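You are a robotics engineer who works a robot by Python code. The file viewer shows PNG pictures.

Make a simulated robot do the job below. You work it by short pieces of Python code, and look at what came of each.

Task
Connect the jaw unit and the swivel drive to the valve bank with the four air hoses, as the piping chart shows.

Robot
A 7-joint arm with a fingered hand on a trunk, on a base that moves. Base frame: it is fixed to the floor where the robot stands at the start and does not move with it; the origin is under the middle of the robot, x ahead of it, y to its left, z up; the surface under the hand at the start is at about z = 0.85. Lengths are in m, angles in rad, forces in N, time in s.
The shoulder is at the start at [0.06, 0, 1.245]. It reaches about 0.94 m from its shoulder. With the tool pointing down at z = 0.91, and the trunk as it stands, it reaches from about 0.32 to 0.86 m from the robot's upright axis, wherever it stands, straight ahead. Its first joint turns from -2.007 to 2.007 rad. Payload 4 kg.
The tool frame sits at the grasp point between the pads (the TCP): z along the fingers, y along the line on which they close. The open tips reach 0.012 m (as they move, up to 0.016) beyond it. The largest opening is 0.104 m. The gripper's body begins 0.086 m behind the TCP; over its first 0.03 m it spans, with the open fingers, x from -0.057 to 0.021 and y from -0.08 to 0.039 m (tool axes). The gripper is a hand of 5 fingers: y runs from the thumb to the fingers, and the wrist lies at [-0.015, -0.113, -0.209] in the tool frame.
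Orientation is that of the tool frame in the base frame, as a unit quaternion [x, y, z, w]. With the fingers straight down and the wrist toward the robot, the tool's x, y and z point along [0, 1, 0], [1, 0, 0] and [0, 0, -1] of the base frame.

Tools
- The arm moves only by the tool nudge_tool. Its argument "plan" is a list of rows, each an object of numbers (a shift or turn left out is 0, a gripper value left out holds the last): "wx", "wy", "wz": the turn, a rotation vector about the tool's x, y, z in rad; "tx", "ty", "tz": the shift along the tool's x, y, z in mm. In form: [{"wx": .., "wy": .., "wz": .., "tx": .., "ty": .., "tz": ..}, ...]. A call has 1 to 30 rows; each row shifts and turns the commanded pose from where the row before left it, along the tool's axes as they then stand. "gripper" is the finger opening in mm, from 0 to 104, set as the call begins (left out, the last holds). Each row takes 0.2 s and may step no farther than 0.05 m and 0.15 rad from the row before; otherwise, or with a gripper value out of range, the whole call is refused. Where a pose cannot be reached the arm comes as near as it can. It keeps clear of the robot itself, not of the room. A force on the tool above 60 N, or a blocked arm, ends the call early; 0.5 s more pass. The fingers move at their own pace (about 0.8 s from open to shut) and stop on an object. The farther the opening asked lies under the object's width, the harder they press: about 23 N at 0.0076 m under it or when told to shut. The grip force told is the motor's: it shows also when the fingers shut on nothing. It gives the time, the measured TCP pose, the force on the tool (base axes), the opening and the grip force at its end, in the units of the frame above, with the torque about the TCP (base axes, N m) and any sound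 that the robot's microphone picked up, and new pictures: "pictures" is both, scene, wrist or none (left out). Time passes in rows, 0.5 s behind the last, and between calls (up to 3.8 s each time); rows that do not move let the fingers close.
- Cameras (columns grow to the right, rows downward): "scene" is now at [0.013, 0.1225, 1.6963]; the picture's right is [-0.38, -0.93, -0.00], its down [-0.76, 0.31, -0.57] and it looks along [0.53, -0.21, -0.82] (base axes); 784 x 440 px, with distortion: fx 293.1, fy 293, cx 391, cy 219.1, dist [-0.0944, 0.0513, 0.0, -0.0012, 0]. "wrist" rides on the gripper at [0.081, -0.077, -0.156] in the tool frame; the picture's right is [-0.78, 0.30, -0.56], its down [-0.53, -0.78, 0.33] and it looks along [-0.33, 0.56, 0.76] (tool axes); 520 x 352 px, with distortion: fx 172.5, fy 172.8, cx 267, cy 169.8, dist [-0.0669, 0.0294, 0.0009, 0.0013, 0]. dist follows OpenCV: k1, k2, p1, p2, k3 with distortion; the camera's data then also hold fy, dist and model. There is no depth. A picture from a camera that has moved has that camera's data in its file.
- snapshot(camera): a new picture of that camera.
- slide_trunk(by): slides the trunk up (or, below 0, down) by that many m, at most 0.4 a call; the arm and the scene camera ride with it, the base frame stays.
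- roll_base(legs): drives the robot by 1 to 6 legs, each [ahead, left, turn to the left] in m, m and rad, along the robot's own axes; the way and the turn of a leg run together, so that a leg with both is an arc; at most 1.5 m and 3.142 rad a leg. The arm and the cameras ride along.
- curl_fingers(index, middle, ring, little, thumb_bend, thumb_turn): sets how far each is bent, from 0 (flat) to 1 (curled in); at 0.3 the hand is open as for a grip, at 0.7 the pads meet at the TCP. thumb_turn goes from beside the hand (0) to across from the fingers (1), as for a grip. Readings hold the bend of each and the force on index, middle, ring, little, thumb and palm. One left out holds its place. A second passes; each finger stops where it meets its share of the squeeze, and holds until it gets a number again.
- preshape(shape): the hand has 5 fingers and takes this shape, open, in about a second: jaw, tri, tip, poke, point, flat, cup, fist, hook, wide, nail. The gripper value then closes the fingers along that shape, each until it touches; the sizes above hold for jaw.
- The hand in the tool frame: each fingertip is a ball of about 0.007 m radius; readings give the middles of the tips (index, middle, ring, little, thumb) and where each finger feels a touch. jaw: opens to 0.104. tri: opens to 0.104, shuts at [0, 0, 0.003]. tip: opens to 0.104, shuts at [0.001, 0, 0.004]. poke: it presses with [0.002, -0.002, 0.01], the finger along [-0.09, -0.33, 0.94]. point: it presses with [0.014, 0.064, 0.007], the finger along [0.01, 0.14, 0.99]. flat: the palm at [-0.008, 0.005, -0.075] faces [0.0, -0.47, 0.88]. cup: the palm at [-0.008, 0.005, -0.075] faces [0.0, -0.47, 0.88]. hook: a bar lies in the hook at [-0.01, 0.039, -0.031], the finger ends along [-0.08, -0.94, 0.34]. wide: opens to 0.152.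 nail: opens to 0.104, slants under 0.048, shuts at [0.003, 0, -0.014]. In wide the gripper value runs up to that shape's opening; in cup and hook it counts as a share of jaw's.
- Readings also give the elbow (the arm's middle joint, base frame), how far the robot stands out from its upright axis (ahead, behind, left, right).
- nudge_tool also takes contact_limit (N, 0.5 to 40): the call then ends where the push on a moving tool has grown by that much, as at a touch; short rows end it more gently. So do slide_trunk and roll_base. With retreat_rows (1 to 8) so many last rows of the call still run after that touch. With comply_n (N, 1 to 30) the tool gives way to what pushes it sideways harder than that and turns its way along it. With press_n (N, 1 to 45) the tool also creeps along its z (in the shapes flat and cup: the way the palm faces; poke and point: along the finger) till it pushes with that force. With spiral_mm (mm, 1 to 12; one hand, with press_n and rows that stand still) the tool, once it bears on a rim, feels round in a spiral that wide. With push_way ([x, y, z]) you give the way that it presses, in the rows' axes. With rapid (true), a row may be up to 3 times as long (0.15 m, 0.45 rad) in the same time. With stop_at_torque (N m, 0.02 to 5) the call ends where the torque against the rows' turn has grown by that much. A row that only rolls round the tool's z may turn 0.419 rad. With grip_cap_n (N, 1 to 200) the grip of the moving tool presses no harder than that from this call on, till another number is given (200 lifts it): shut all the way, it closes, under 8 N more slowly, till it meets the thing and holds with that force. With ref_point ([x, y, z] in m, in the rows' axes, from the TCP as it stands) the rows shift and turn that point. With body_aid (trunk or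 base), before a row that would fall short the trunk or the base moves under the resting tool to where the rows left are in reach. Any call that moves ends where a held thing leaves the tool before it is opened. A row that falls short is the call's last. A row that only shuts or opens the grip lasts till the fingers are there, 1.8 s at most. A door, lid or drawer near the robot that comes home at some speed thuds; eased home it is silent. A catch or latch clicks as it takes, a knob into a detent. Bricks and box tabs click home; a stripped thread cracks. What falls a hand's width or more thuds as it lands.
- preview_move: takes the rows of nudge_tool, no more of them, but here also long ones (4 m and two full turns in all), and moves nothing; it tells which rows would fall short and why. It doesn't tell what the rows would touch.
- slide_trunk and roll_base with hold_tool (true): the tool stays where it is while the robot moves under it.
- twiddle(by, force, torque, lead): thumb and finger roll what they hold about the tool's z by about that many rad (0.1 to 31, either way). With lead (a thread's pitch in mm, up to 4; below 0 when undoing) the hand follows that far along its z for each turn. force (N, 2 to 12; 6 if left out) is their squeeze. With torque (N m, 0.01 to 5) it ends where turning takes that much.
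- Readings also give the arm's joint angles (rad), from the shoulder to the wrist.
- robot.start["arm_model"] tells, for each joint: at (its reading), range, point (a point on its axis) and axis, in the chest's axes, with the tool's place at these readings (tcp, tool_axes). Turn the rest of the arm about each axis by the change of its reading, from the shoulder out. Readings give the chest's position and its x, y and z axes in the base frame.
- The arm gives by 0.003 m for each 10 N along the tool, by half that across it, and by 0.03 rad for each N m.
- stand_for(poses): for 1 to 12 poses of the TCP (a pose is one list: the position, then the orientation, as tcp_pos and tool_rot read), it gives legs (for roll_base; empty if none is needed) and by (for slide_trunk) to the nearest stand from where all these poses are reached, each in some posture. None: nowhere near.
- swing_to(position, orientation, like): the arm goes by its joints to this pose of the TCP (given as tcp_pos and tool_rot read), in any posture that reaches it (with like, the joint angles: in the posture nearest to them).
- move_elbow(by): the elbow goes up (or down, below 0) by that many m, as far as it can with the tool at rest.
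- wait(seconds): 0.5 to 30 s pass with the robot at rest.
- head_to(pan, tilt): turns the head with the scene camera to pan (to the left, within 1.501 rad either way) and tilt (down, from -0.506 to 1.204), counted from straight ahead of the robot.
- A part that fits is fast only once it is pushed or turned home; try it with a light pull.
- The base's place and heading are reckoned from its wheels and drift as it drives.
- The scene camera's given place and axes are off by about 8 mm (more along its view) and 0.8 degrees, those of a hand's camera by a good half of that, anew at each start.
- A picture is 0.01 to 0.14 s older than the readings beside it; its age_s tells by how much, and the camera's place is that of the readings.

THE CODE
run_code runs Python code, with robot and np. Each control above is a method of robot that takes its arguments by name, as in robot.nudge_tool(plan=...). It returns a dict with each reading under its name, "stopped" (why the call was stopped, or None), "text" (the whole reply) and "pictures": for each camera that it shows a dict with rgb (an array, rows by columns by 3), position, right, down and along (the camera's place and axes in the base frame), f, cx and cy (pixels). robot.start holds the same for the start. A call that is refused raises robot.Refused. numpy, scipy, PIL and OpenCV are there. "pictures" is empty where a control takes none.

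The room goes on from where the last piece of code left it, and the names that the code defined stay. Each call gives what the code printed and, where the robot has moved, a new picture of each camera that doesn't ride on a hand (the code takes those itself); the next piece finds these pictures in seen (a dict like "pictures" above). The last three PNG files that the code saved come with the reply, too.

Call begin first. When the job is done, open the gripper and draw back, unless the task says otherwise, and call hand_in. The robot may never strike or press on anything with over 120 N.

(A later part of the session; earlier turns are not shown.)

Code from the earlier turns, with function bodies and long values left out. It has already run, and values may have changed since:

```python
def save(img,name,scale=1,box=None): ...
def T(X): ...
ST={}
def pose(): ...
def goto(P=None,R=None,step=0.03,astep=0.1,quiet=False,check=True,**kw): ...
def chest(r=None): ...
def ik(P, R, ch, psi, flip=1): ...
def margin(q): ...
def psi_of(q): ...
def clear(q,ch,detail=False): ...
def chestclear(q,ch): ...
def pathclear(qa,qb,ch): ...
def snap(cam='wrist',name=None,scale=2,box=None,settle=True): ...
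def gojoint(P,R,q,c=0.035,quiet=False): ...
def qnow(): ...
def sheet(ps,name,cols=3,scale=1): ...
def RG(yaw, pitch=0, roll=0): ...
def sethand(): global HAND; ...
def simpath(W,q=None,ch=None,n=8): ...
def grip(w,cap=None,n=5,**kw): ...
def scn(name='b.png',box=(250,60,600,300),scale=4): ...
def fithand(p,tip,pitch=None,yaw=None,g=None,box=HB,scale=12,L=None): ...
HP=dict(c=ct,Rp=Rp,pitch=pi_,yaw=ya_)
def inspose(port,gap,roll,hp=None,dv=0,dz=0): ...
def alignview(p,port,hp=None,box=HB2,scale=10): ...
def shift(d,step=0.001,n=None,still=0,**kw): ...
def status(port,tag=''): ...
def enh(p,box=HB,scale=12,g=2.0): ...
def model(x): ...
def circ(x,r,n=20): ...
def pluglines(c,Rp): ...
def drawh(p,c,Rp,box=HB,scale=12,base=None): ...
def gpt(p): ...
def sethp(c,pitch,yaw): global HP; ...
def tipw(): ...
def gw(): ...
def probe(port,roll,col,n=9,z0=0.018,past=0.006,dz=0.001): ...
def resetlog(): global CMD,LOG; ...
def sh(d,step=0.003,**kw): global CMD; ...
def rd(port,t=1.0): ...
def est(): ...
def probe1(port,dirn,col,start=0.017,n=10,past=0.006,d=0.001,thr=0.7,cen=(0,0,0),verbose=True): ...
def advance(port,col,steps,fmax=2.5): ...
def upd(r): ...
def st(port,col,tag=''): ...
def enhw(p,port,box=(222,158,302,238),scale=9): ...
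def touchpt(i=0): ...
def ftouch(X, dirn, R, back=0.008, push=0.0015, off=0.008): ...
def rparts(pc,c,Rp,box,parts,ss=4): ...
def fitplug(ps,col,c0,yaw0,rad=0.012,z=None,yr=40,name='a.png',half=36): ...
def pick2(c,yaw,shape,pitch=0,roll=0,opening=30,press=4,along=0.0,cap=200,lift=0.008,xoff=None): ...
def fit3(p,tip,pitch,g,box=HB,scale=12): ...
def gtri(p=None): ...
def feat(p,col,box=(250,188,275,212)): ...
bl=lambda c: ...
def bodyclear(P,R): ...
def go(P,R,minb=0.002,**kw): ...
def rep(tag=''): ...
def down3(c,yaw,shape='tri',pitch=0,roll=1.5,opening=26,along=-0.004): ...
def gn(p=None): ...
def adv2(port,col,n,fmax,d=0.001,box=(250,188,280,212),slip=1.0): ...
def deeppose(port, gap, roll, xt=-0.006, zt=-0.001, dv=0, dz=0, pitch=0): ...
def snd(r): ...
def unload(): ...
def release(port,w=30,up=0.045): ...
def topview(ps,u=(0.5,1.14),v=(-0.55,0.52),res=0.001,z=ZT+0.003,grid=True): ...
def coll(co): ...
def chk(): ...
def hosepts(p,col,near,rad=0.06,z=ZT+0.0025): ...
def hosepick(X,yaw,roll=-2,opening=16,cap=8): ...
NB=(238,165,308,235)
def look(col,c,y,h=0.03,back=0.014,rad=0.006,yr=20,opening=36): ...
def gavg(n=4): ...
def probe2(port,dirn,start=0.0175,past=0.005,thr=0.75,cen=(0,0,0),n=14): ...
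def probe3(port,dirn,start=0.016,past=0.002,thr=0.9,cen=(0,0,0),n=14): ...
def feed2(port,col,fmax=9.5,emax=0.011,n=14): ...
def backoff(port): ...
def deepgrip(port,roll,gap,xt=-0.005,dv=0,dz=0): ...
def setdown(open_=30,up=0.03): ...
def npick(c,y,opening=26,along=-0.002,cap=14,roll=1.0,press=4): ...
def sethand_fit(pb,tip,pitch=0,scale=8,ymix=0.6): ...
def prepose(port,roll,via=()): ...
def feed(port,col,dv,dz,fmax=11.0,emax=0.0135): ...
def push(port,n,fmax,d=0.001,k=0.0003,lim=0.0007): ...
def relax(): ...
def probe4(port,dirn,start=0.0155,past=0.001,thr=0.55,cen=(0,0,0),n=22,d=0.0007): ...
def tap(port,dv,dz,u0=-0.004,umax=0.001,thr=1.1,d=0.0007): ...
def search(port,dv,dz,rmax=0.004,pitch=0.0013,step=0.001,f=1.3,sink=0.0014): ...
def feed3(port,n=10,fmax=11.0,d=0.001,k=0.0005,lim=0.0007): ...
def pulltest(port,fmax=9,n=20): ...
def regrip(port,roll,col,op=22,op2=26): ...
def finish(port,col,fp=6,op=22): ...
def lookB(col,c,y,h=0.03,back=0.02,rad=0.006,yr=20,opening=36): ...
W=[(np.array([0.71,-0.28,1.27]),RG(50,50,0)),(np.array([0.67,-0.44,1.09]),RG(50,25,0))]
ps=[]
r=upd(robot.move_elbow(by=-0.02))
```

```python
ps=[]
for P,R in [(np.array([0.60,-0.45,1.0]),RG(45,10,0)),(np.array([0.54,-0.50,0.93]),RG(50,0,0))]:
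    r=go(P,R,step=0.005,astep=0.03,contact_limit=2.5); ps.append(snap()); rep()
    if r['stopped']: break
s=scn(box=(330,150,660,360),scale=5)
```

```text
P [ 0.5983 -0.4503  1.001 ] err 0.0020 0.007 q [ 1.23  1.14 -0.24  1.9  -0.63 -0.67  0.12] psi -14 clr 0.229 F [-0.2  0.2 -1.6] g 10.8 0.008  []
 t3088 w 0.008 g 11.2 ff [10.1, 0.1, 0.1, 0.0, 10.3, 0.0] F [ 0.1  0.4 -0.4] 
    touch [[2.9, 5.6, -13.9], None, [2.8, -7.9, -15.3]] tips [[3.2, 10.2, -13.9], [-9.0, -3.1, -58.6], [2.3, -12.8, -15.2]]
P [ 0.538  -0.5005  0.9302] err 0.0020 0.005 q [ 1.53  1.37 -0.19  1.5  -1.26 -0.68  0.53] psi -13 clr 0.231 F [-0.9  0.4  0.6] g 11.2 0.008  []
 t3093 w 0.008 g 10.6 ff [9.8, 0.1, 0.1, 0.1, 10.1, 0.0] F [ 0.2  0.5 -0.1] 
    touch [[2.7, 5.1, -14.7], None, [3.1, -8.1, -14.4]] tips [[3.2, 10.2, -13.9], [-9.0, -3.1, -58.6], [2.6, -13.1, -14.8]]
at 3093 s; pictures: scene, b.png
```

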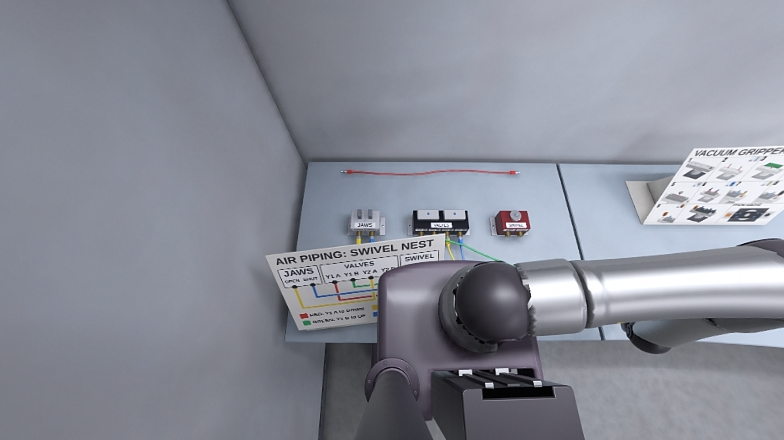

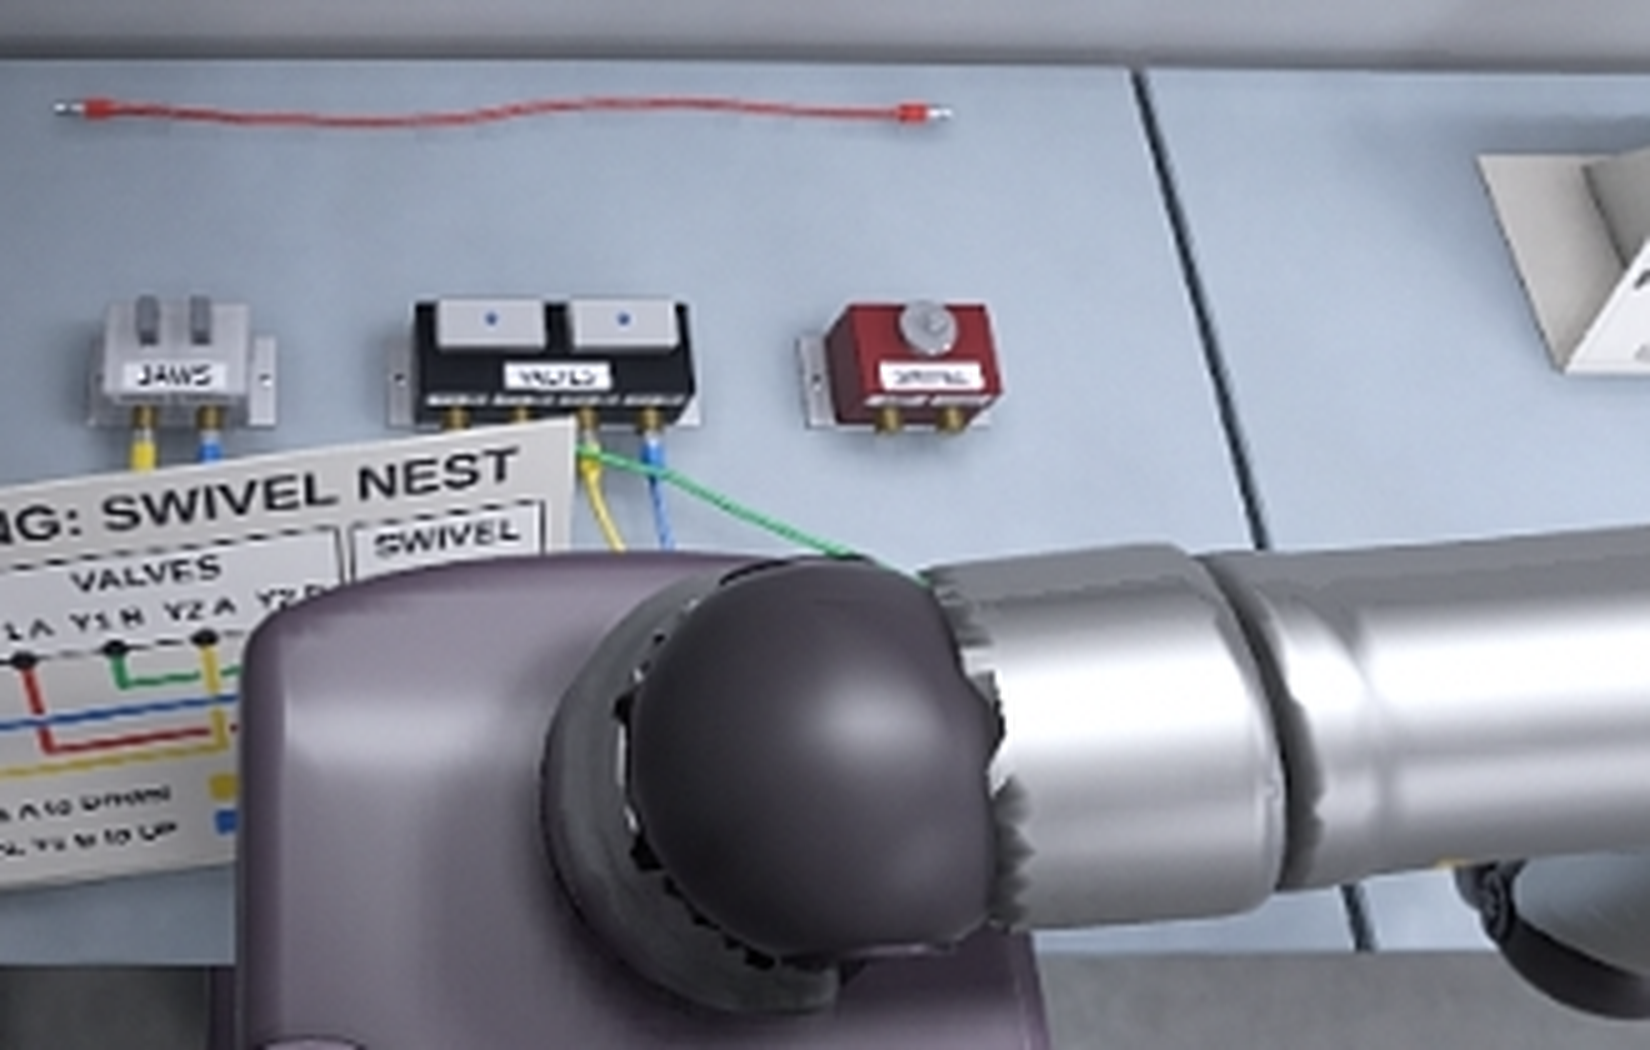

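```python
Pn=np.array([0.485,-0.56,0.93]); q=simpath([(Pn,RG(50,0,0))])
P0,R0=pose()
for s_ in np.linspace(0.2,1,5):
    r=goto(P0+(Pn-P0)*s_,RG(50,0,0),step=0.004,quiet=True,contact_limit=2.0); upd(robot.wait(seconds=1.0)); F=T(ST['r']['mean force']); print(pose()[0],F.round(1))
    if r['stopped'] or np.linalg.norm(F)>1.5: break
rep(); s=scn(box=(330,150,660,360),scale=5)
```

```text
[ 0.485 -0.56   0.93 ] clear 0.231 chest 0.095 margin 0.36 |q6|min 0.68 [ 1.6   1.46 -0.28  1.23 -1.5  -0.75  0.82] psi -18 (0, 0)
[ 0.5297 -0.5125  0.9289] [ 0.1 -0.  -0.1]
[ 0.5162 -0.5239  0.9316] [ 0.   0.7 -0. ]
[ 0.5058 -0.5353  0.9302] [ 0.2  0.4 -0.2]
[ 0.4939 -0.5488  0.9295] [ 0.4  0.8 -0.2]
[ 0.4864 -0.5595  0.9307] [ 0.3  0.5 -0.4]
 t3106 w 0.008 g 10.7 ff [10.2, 0.0, 0.0, 0.0, 10.3, 0.0] F [ 0.3  0.5 -0.4] 
    touch [[3.2, 6.2, -13.3], None, [2.6, -8.7, -15.3]] tips [[3.2, 10.2, -13.9], [-9.0, -3.1, -58.6], [2.8, -13.0, -15.2]]
at 3107 s; pictures: scene, b.png
```

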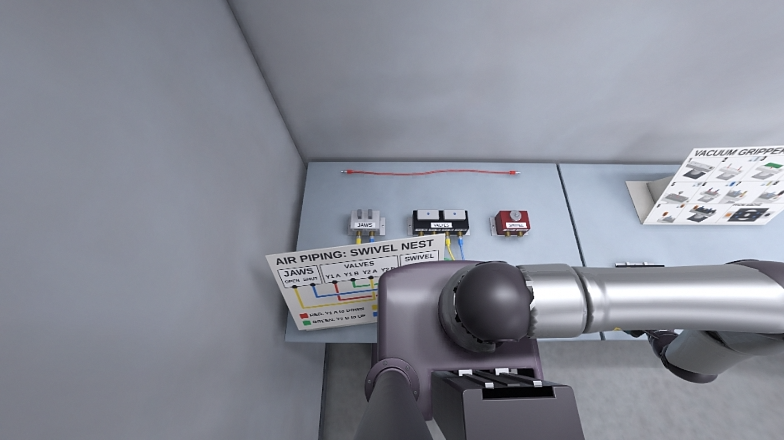

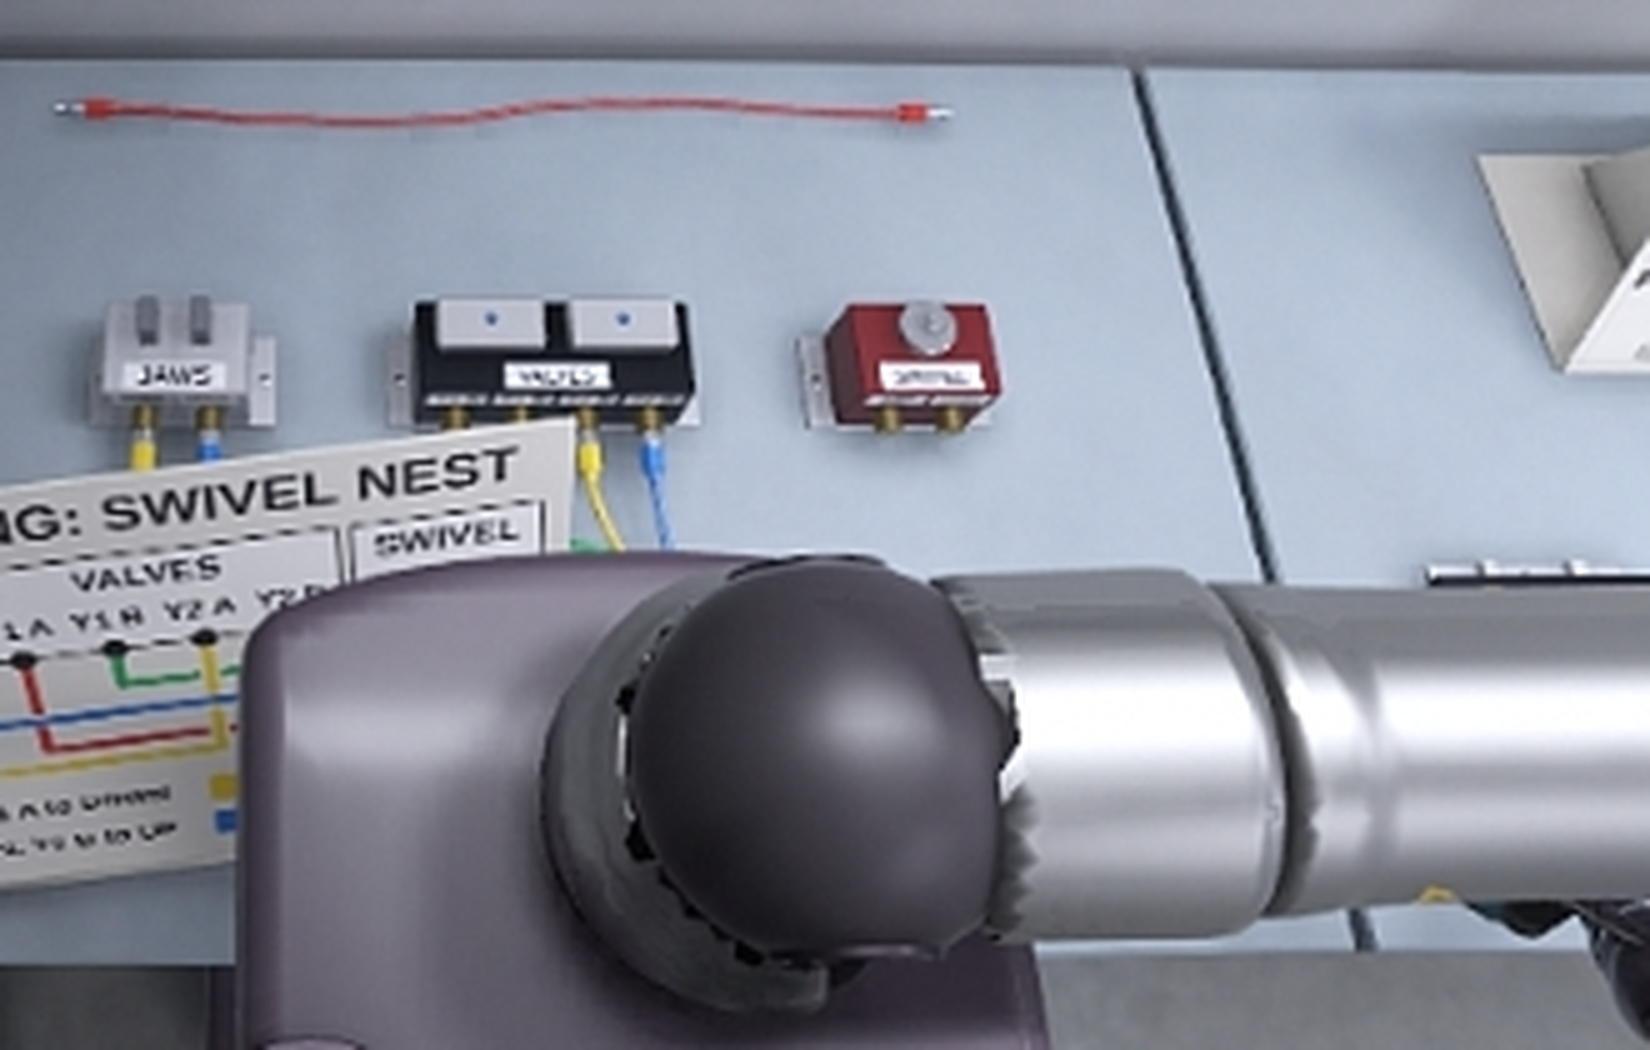

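```python
W=[(np.array([0.60,-0.48,0.92]),RG(75,0,0)),(np.array([0.68,-0.42,0.89]),RG(100,0,0)),(np.array([0.68,-0.42,0.843]),RG(100,0,0)),(np.array([0.68,-0.42,0.93]),RG(100,0,0)),(np.array([0.68,-0.42,0.94]),RG(10,0,0)),(np.array([0.68,-0.42,0.93]),RG(-80,0,0)),(np.array([0.68,-0.42,0.843]),RG(-80,0,0)),(np.array([0.70,-0.34,0.89]),RG(-30,0,0)),inspose('UP',0.015,10)]
q=simpath(W)
```

```text
[ 0.6  -0.48  0.92] clear 0.231 chest 0.097 margin 0.39 |q6|min 0.76 [ 1.41  1.43 -0.23  1.38 -1.56 -0.8   0.56] psi -15 (0, 0)
[ 0.68 -0.42  0.89] clear 0.230 chest 0.080 margin 0.56 |q6|min 0.81 [ 1.25  1.51 -0.21  1.32 -1.73 -0.86  0.46] psi -14 (1, 31)
[ 0.68  -0.42   0.843] clear 0.226 chest 0.055 margin 0.70 |q6|min 0.84 [ 1.26  1.64 -0.2   1.19 -1.72 -0.84  0.46] psi -14 (1, 31)
[ 0.68 -0.42  0.93] clear 0.227 chest 0.061 margin 0.70 |q6|min 0.85 [ 1.23  1.4  -0.22  1.42 -1.75 -0.87  0.47] psi -14 (0, 31)
[ 0.68 -0.42  0.94] clear 0.229 chest 0.107 margin 0.64 |q6|min 0.58 [ 0.99  1.3  -0.12  1.82  0.24 -0.58  0.18] psi -8 (1, 24)
[ 0.68 -0.42  0.93] clear 0.210 chest 0.092 margin 0.42 |q6|min 0.28 [ 0.89  1.41 -0.03  1.31  2.45 -0.9  -0.49] psi -2 (2, 23)
[ 0.68  -0.42   0.843] clear 0.203 chest 0.042 margin 0.42 |q6|min 0.89 [ 0.89  1.66 -0.03  1.07  2.44 -0.89 -0.49] psi -2 (3, 23)
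[ 0.7  -0.34  0.89] clear 0.163 chest 0.052 margin 0.47 |q6|min 0.14 [ 0.25  1.57 -0.5   1.7   1.87 -0.14 -0.05] psi -39 (5, 9)
[ 0.7321 -0.2551  0.8721] clear 0.039 chest 0.048 margin 0.51 |q6|min 0.01 [-0.36  1.95 -0.84  1.84  2.35  0.59 -0.27] psi -84 (15, 24)
at 3107 s; pictures: none, as the robot has not moved
```

```python
for P,R in W[:2]: r=go(P,R,step=0.008,astep=0.05)
setdown(open_=30,up=0.04); p=snap('wrist','w.png',2); rep()
c,y=fitplug([p],'green',np.array([0.68,-0.418]),-80,rad=0.012,yr=30,name='a.png')
```

```text
P [ 0.6003 -0.4803  0.9192] err 0.0009 0.009 q [ 1.41  1.44 -0.23  1.37 -1.57 -0.8   0.56] psi -15 clr 0.232 F [-0.2 -0.4 -0.5] g 11.1 0.0081  []
P [ 0.6813 -0.4204  0.8895] err 0.0014 0.009 q [ 1.25  1.49 -0.2   1.33 -1.73 -0.86  0.45] psi -14 clr 0.225 F [-0.8  0.1 -1.1] g 11.2 0.0085  []
 t3126 w 0.0304 g 0.0 ff [0.1, 0.0, 0.0, 0.0, 0.1, 0.1] F [-0.  -0.2 -0.2] 
    touch [None, None, None] tips [[2.4, 21.7, -14.4], [-9.0, -3.3, -46.5], [2.3, -22.5, -15.1]]
green fit [ 0.6757 -0.4197  0.8578] yaw -111.2 cost -189
at 3126 s; pictures: scene, w.png, a.png
```

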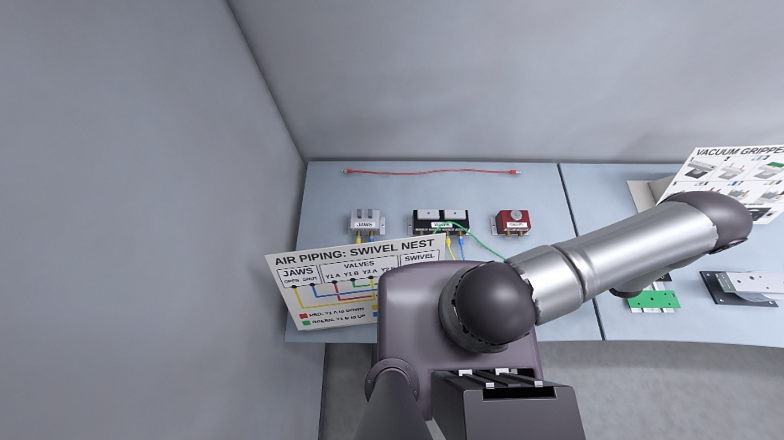

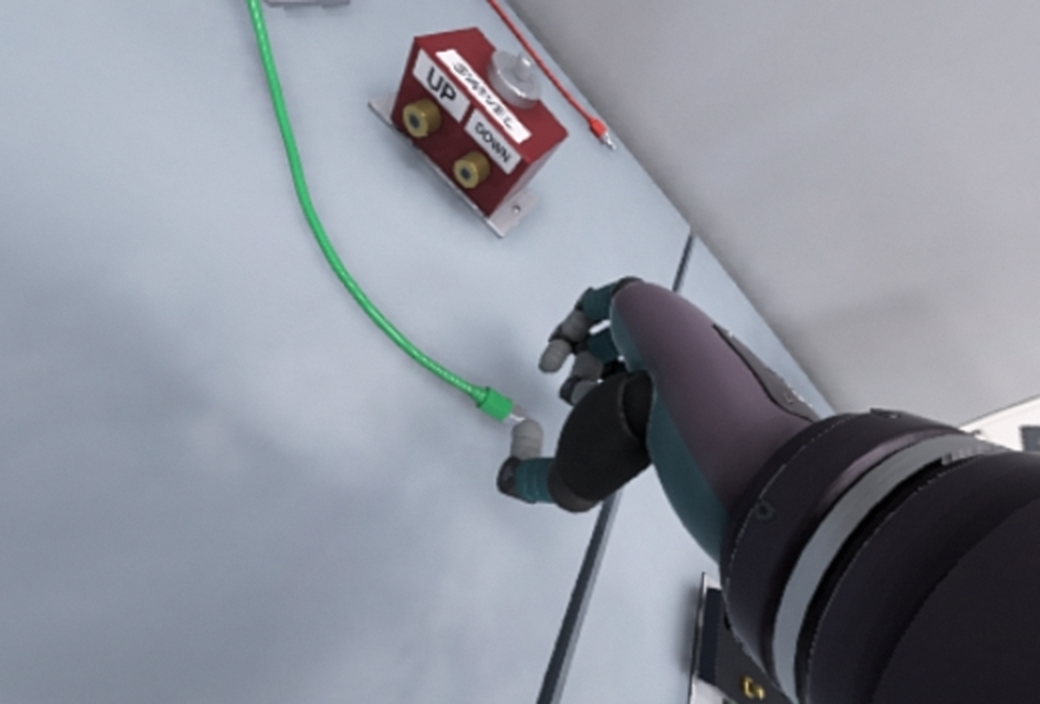

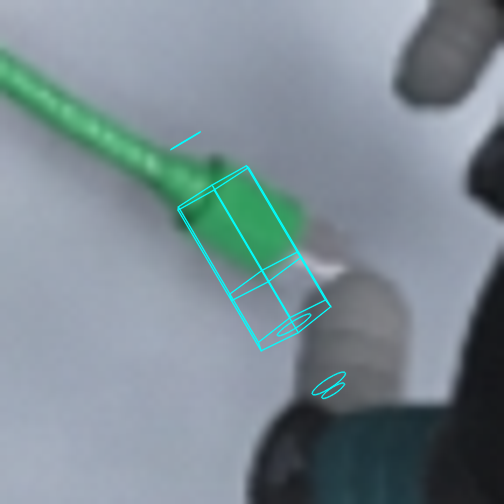

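```python
go(np.array([0.68,-0.42,0.94]),RG(100),step=0.02); go(np.array([0.68,-0.42,0.95]),RG(10),step=0.02); go(np.array([0.675,-0.40,0.93]),RG(-80),step=0.02)
p=snap('wrist','w.png',2); s=scn(box=(380,170,580,310),scale=7)
c,y=fitplug([p],'green',np.array([0.679,-0.419]),-80,rad=0.009,yr=20,name='a.png')
```

```text
P [ 0.6795 -0.4189  0.9397] err 0.0013 0.005 q [ 1.21  1.36 -0.25  1.45 -1.74 -0.9   0.48] psi -16 clr 0.226 F [1.1 0.  0.2] g 0.1 0.0304  []
P [ 0.6798 -0.4196  0.9494] err 0.0007 0.009 q [ 0.92  1.27 -0.2   1.85  0.15 -0.56  0.33] psi -14 clr 0.223 F [ 0.  -0.3  0.1] g 0.1 0.0304  []
P [ 0.6754 -0.4006  0.9303] err 0.0007 0.013 q [ 0.17  1.87 -1.14  1.39  1.08  1.04  1.66] psi -83 clr 0.090 F [ 0.4 -0.2 -0.4] g 0.1 0.0304  []
green fit [ 0.6811 -0.4204  0.8578] yaw -80.4 cost -170
at 3140 s; pictures: scene, w.png, b.png, a.png
```

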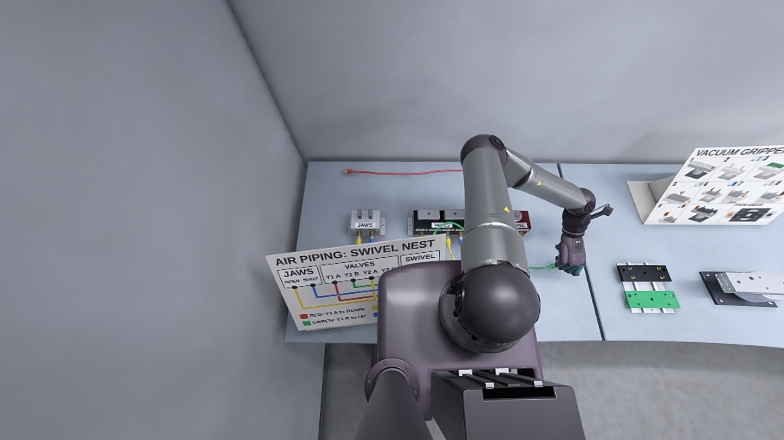

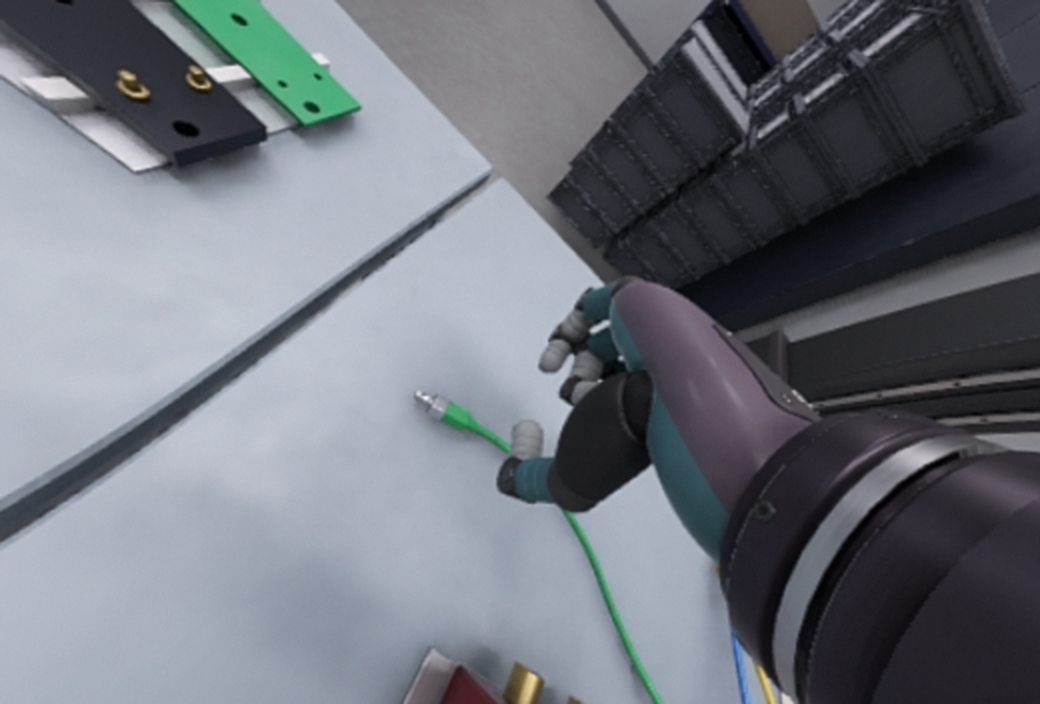

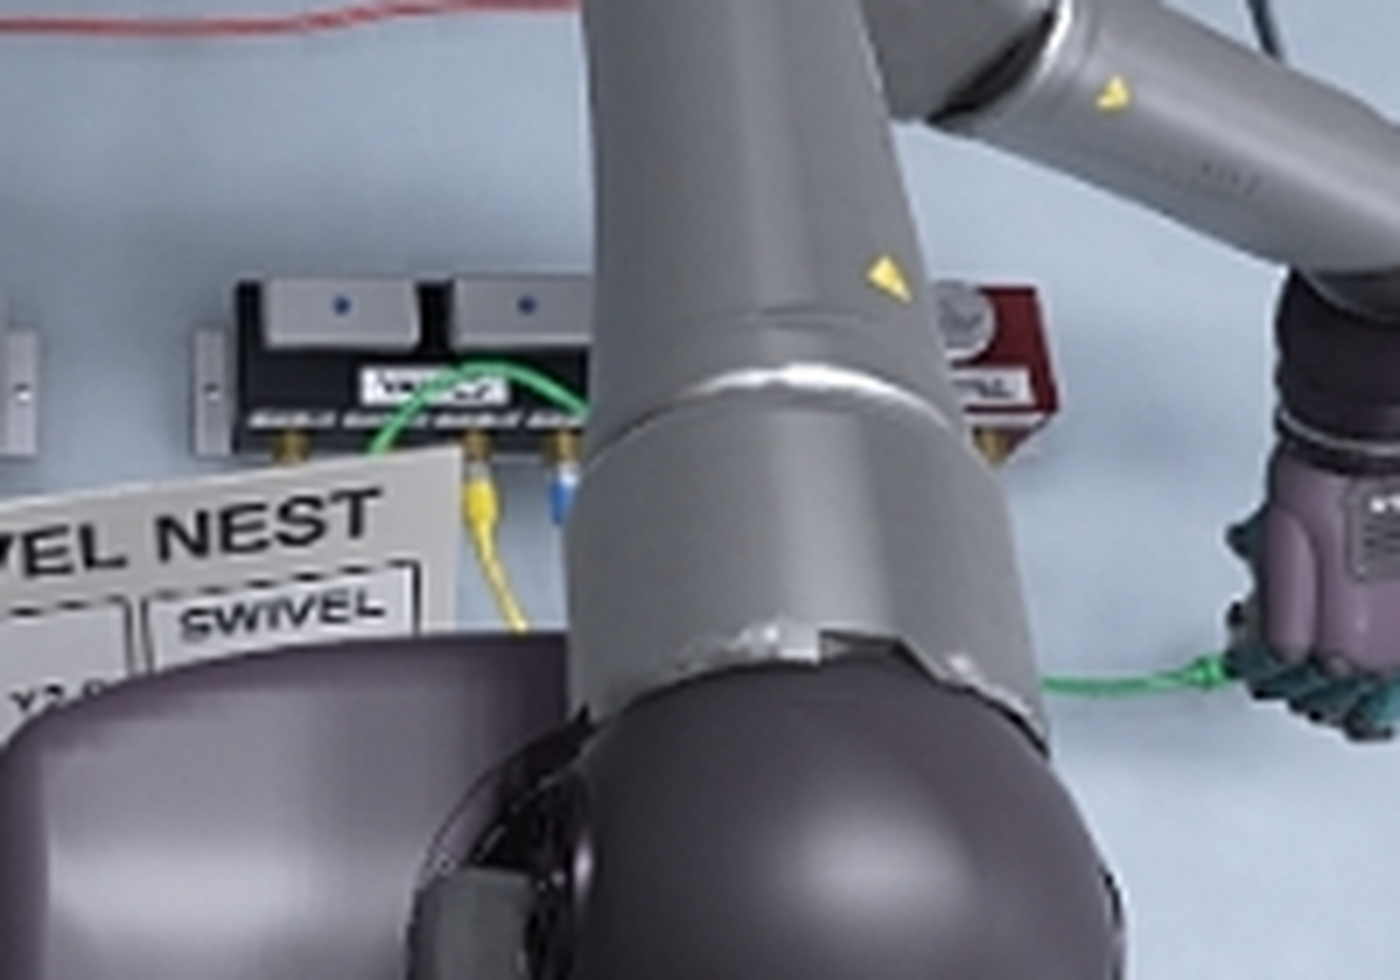

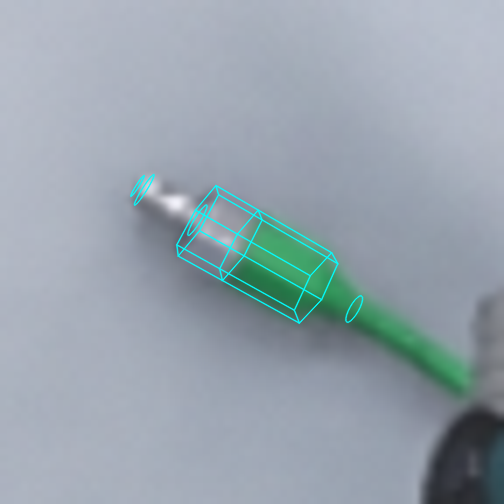

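```python
ch=chest(); Pn=np.array([0.68,-0.41,0.99]); Rn=RG(-80)
simpath([(Pn,Rn)])
qt=ik(Pn,Rn,ch,np.radians(15),-1); print(qt.round(2),margin(qt),clear(qt,ch),chestclear(qt,ch))
q=simpath([(np.array([0.68,-0.42,0.843]),RG(-80)),(np.array([0.70,-0.34,0.89]),RG(-30,0,0)),inspose('UP',0.015,10)],q=qt)
```

```text
[ 0.68 -0.41  0.99] clear 0.093 chest 0.070 margin 0.85 |q6|min 1.05 [ 0.17  1.77 -1.2   1.47  1.04  1.09  1.58] psi -82 (6, 9)
[ 1.09  1.25  0.25  1.47  2.15 -1.06 -0.36] 0.7076604071207595 0.2259434934999331 0.12441061569545273
[ 0.68  -0.42   0.843] clear 0.210 chest 0.041 margin 0.72 |q6|min 1.00 [ 1.05  1.66  0.21  1.09  2.11 -1.   -0.36] psi 15 (2, 23)
[ 0.7  -0.34  0.89] clear 0.206 chest 0.049 margin 0.81 |q6|min 0.60 [ 0.71  1.43 -0.05  1.72  1.38 -0.6   0.02] psi -4 (3, 24)
[ 0.7321 -0.2551  0.8721] clear 0.167 chest 0.097 margin 0.80 |q6|min 0.57 [ 0.69  1.44  0.02  1.85  0.78 -0.58  0.19] psi 2 (23, 24)
at 3140 s; pictures: none, as the robot has not moved
```

```python
go(Pn,Rn,step=0.02); print(pathclear(qnow(),qt,chest()))
r=gojoint(Pn,Rn,qt); print(qnow().round(2),np.degrees(psi_of(qnow())))
```

```text
P [ 0.6788 -0.4097  0.9908] err 0.0014 0.011 q [ 0.17  1.75 -1.19  1.48  1.03  1.08  1.59] psi -81 clr 0.117 F [ 0.2 -0.1  0.2] g 0.1 0.0304  []
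[0.117  0.0458 0.0837]
swing to [ 1.09  1.25  0.25  1.47  2.15 -1.06 -0.36] clear chart/wall, table, chest [0.117 0.046 0.084]
t 3144.3 P [ 0.68   -0.4107  0.9901] x [ 0.18 -0.98 -0.  ] z [-0.01  0.   -1.  ] F [-0.4  0.7 -0.4] w 0.0304 g 0.0 stop None
   q [1.086, 1.255, 0.255, 1.464, 2.15, -1.066, -0.351] elbow [ 0.646 -0.294  1.509] ff [0.0, 0.1, 0.0, 0.0, 0.0, 0.1] {}
[ 1.09  1.25  0.26  1.46  2.15 -1.07 -0.35] 15.03493698389306
at 3144 s; pictures: scene
```

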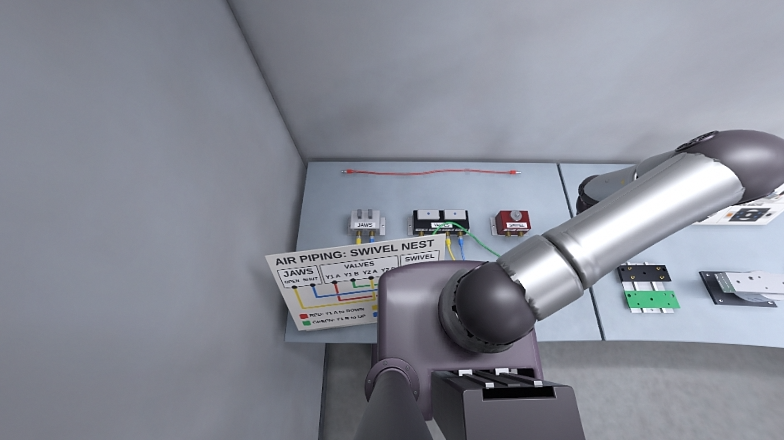

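```python
def firm(h=0.008,cap=18):
    P0,R0=pose(); goto(P0+[0,0,h],step=0.008,quiet=True)
    r=grip(0,cap=cap,n=6); print('firm',r['grasp_force'],r['finger forces'],r.get('touch'),r['fingertips'][0],r['fingertips'][4]); sethand()
p,c,y=look('green',c,y)
```

```text
P [ 0.6787 -0.4055  0.873 ] err 0.0015 0.003 q [ 1.05  1.56  0.22  1.23  2.1  -1.   -0.3 ] psi 15 clr 0.218 F [-1.1 -0.6  0.3] g 0.0 0.0361  []
green fit [ 0.6828 -0.4197  0.8578] yaw -79.7 cost -245
at 3149 s; pictures: scene, c.png
```

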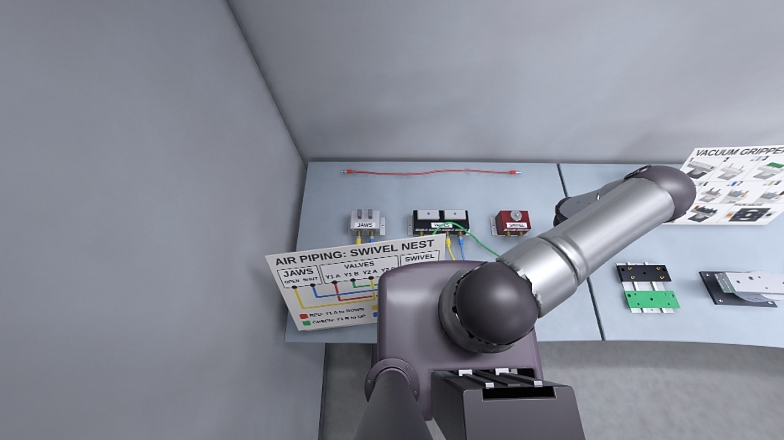

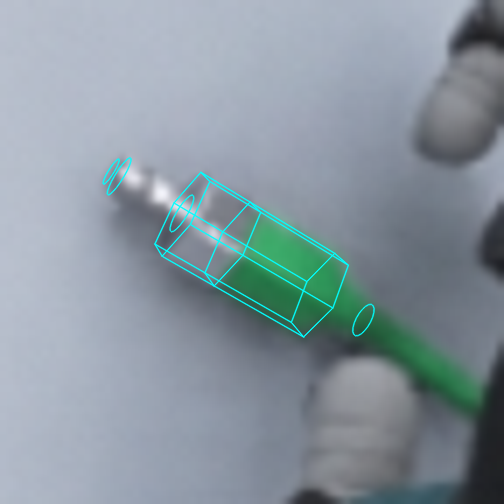

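```python
pa,pb=npick(c,y,opening=25,along=-0.002,roll=0.5,press=3.5,cap=13)
```

```text
P [ 0.6821 -0.4141  0.8633] err 0.0017 0.002 q [ 1.06  1.59  0.23  1.17  2.1  -1.   -0.34] psi 16 clr 0.216 F [ 0.8 -0.   0.6] g 0.0 0.0248  []
down t3158 w 0.026 g 0.0 ff [3.3, 0.0, 0.1, 0.0, 0.7, 0.0] F [ 0.2 -0.1  2.2] 
    touch [[5.8, 16.3, -7.7], None, [1.9, -20.7, -7.6]] tips [[1.6, 19.7, -14.3], [-9.3, -3.2, -47.4], [1.5, -21.0, -15.5]]
shut t3160 w 0.0114 g 4.6 ff [7.9, 0.0, 0.0, 0.1, 5.2, 0.0] F [-0.6  0.1  3.4] 
    touch [[5.0, 10.6, -13.3], None, [2.8, -9.6, -13.0]] tips [[4.0, 12.7, -14.8], [-8.0, -2.9, -56.7], [3.1, -15.1, -15.0]]
firm 18.1 [14.1, 0.0, 0.1, 0.0, 14.1, 0.1] [[0.0042, 0.0059, -0.0142], None, None, None, [0.0028, -0.0098, -0.0138]] [0.0047, 0.0098, -0.014] [0.0023, -0.0123, -0.015]
firm t3163 w 0.0079 g 12.9 ff [11.6, 0.1, 0.0, 0.0, 11.4, 0.0] F [-0.1 -0.  -0.2] 
    touch [[3.9, 6.3, -15.4], None, [3.9, -9.3, -13.9]] tips [[4.7, 9.8, -14.0], [-7.7, -2.7, -59.0], [4.5, -14.4, -14.7]]
at 3164 s; pictures: scene, a.png
```

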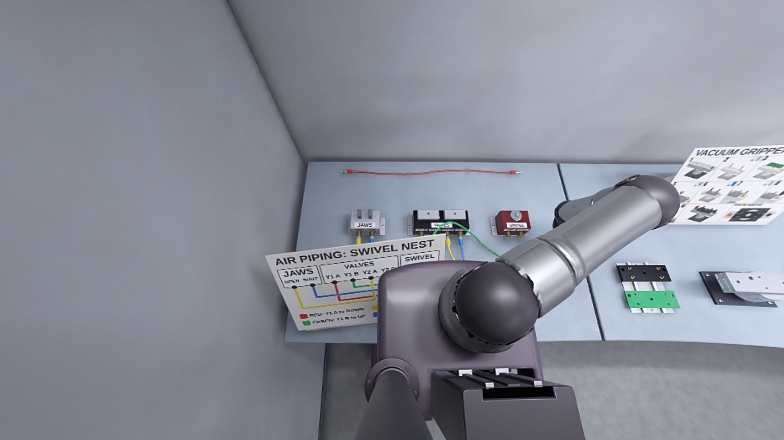

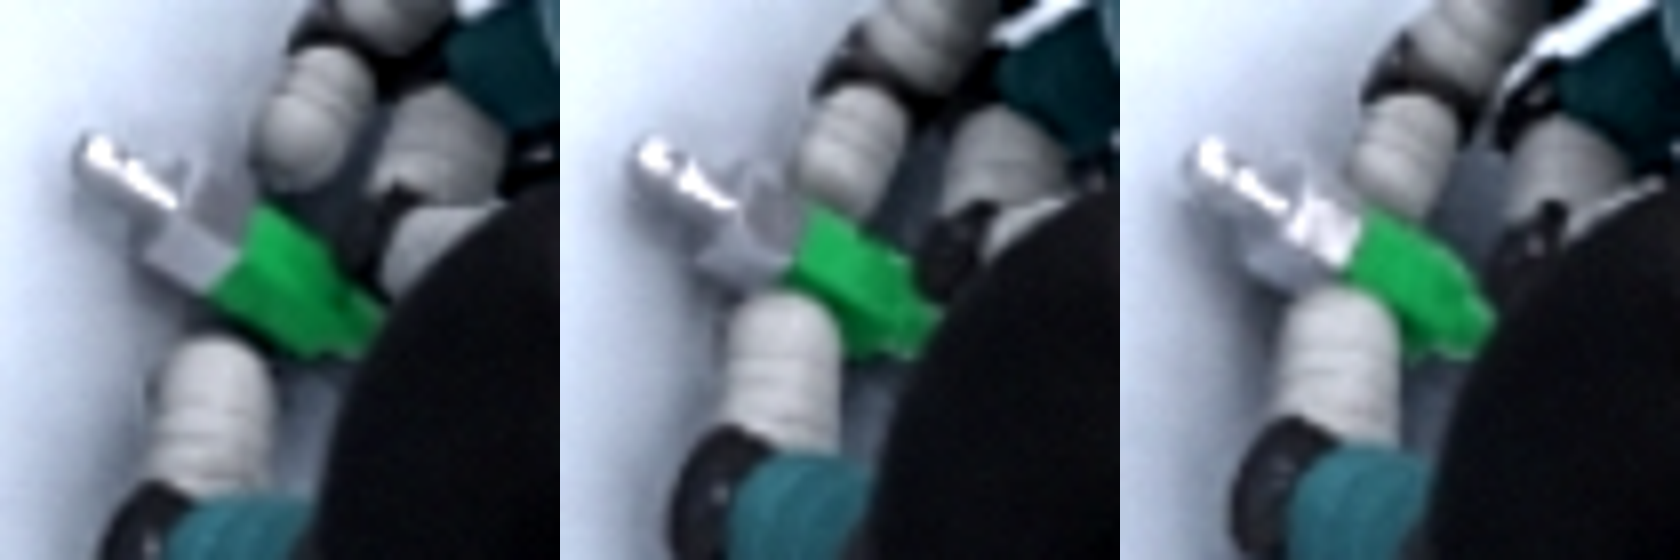

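```python
sethand_fit(pb,(70,155)); save(drawh(pb,HP['c'],HP['Rp'],NB,8),'a.png')
port='UP'; ROLL=10
W=[(np.array([0.57,-0.50,0.875]),RG(-70)),(np.array([0.56,-0.44,0.875]),RG(-20)),(np.array([0.62,-0.33,0.875]),RG(5)),(np.array([0.70,-0.27,0.875]),RG(0,0,8)),inspose(port,0.015,ROLL)]
q=simpath(W)
```

```text
pitch 0.0 yaw -1.8 ahead 0.0001 tip [ 0.0315 -0.0024 -0.0143]
[ 0.0039 -0.0015 -0.0143] [ 0.004  -0.0016 -0.0143] -1.7075416318662522
[ 0.57  -0.5    0.875] clear 0.215 chest 0.050 margin 0.70 |q6|min 0.82 [ 1.26  1.55  0.1   1.2   1.94 -0.82 -0.55] psi 7 (1, 23)
[ 0.56  -0.44   0.875] clear 0.222 chest 0.075 margin 0.72 |q6|min 0.45 [ 1.16  1.48 -0.13  1.69  0.59 -0.58  0.2 ] psi -10 (1, 24)
[ 0.62  -0.33   0.875] clear 0.185 chest 0.055 margin 0.72 |q6|min 0.63 [ 1.06  1.52 -0.05  1.93  0.27 -0.92  0.22] psi -5 (23, 24)
[ 0.7   -0.27   0.875] clear 0.163 chest 0.053 margin 0.72 |q6|min 0.73 [ 0.87  1.46  0.09  1.9   0.62 -0.73  0.12] psi 7 (23, 24)
[ 0.7333 -0.2553  0.8724] clear 0.163 chest 0.078 margin 0.75 |q6|min 0.66 [ 0.79  1.45  0.11  1.85  0.8  -0.66  0.06] psi 9 (23, 24)
at 3165 s; pictures: scene, a.png
```

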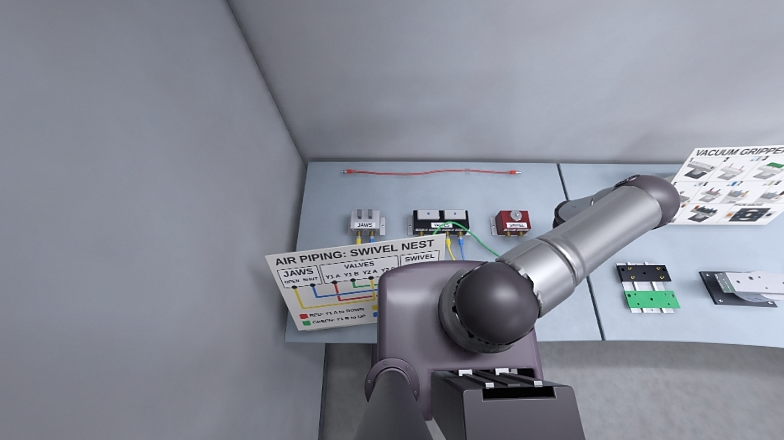

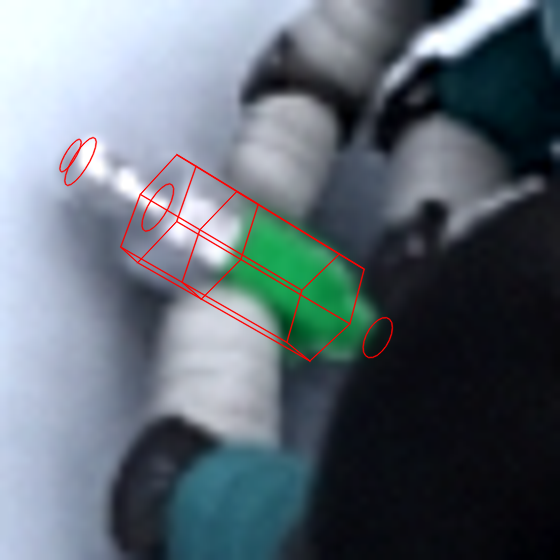

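```python
ims=[]
for P,R in W[:4]:
    r=go(P,R,step=0.008,astep=0.05); ims.append(robot.snapshot(camera='scene')['pictures']['scene']['rgb'][170:350,380:620])
    if r['stopped']: break
sheet(ims,'b.png',2,3); p=snap('wrist','w.png',2); rep()
```

```text
P [ 0.5706 -0.5009  0.8753] err 0.0011 0.004 q [ 1.27  1.55  0.11  1.2   1.92 -0.82 -0.55] psi 8 clr 0.224 F [ 0.1 -0.5  0.5] g 13.0 0.0079  []
P [ 0.5595 -0.4405  0.8734] err 0.0017 0.005 q [ 1.2   1.47 -0.09  1.69  0.6  -0.61  0.15] psi -7 clr 0.224 F [-0.2 -1.2 -0.1] g 12.9 0.008  []
P [ 0.6204 -0.3294  0.8762] err 0.0014 0.006 q [ 1.08  1.51 -0.03  1.94  0.28 -0.92  0.18] psi -3 clr 0.184 F [ 0.9  0.3 -0.6] g 12.9 0.0072  []
P [ 0.6992 -0.2685  0.8749] err 0.0017 0.007 q [ 0.91  1.48  0.11  1.89  0.61 -0.76  0.1 ] psi 10 clr 0.161 F [ 0.4 -0.2  0.2] g 13.5 0.0072  []
 t3182 w 0.0072 g 13.5 ff [11.0, 0.0, 0.0, 0.1, 11.1, 0.0] F [ 0.1 -0.  -0.4] 
    touch [[6.3, 6.2, -15.0], None, [5.6, -9.0, -14.1]] tips [[6.1, 9.5, -14.0], [-7.7, -2.7, -59.0], [5.0, -14.3, -14.6]]
at 3182 s; pictures: scene, b.png, w.png
```

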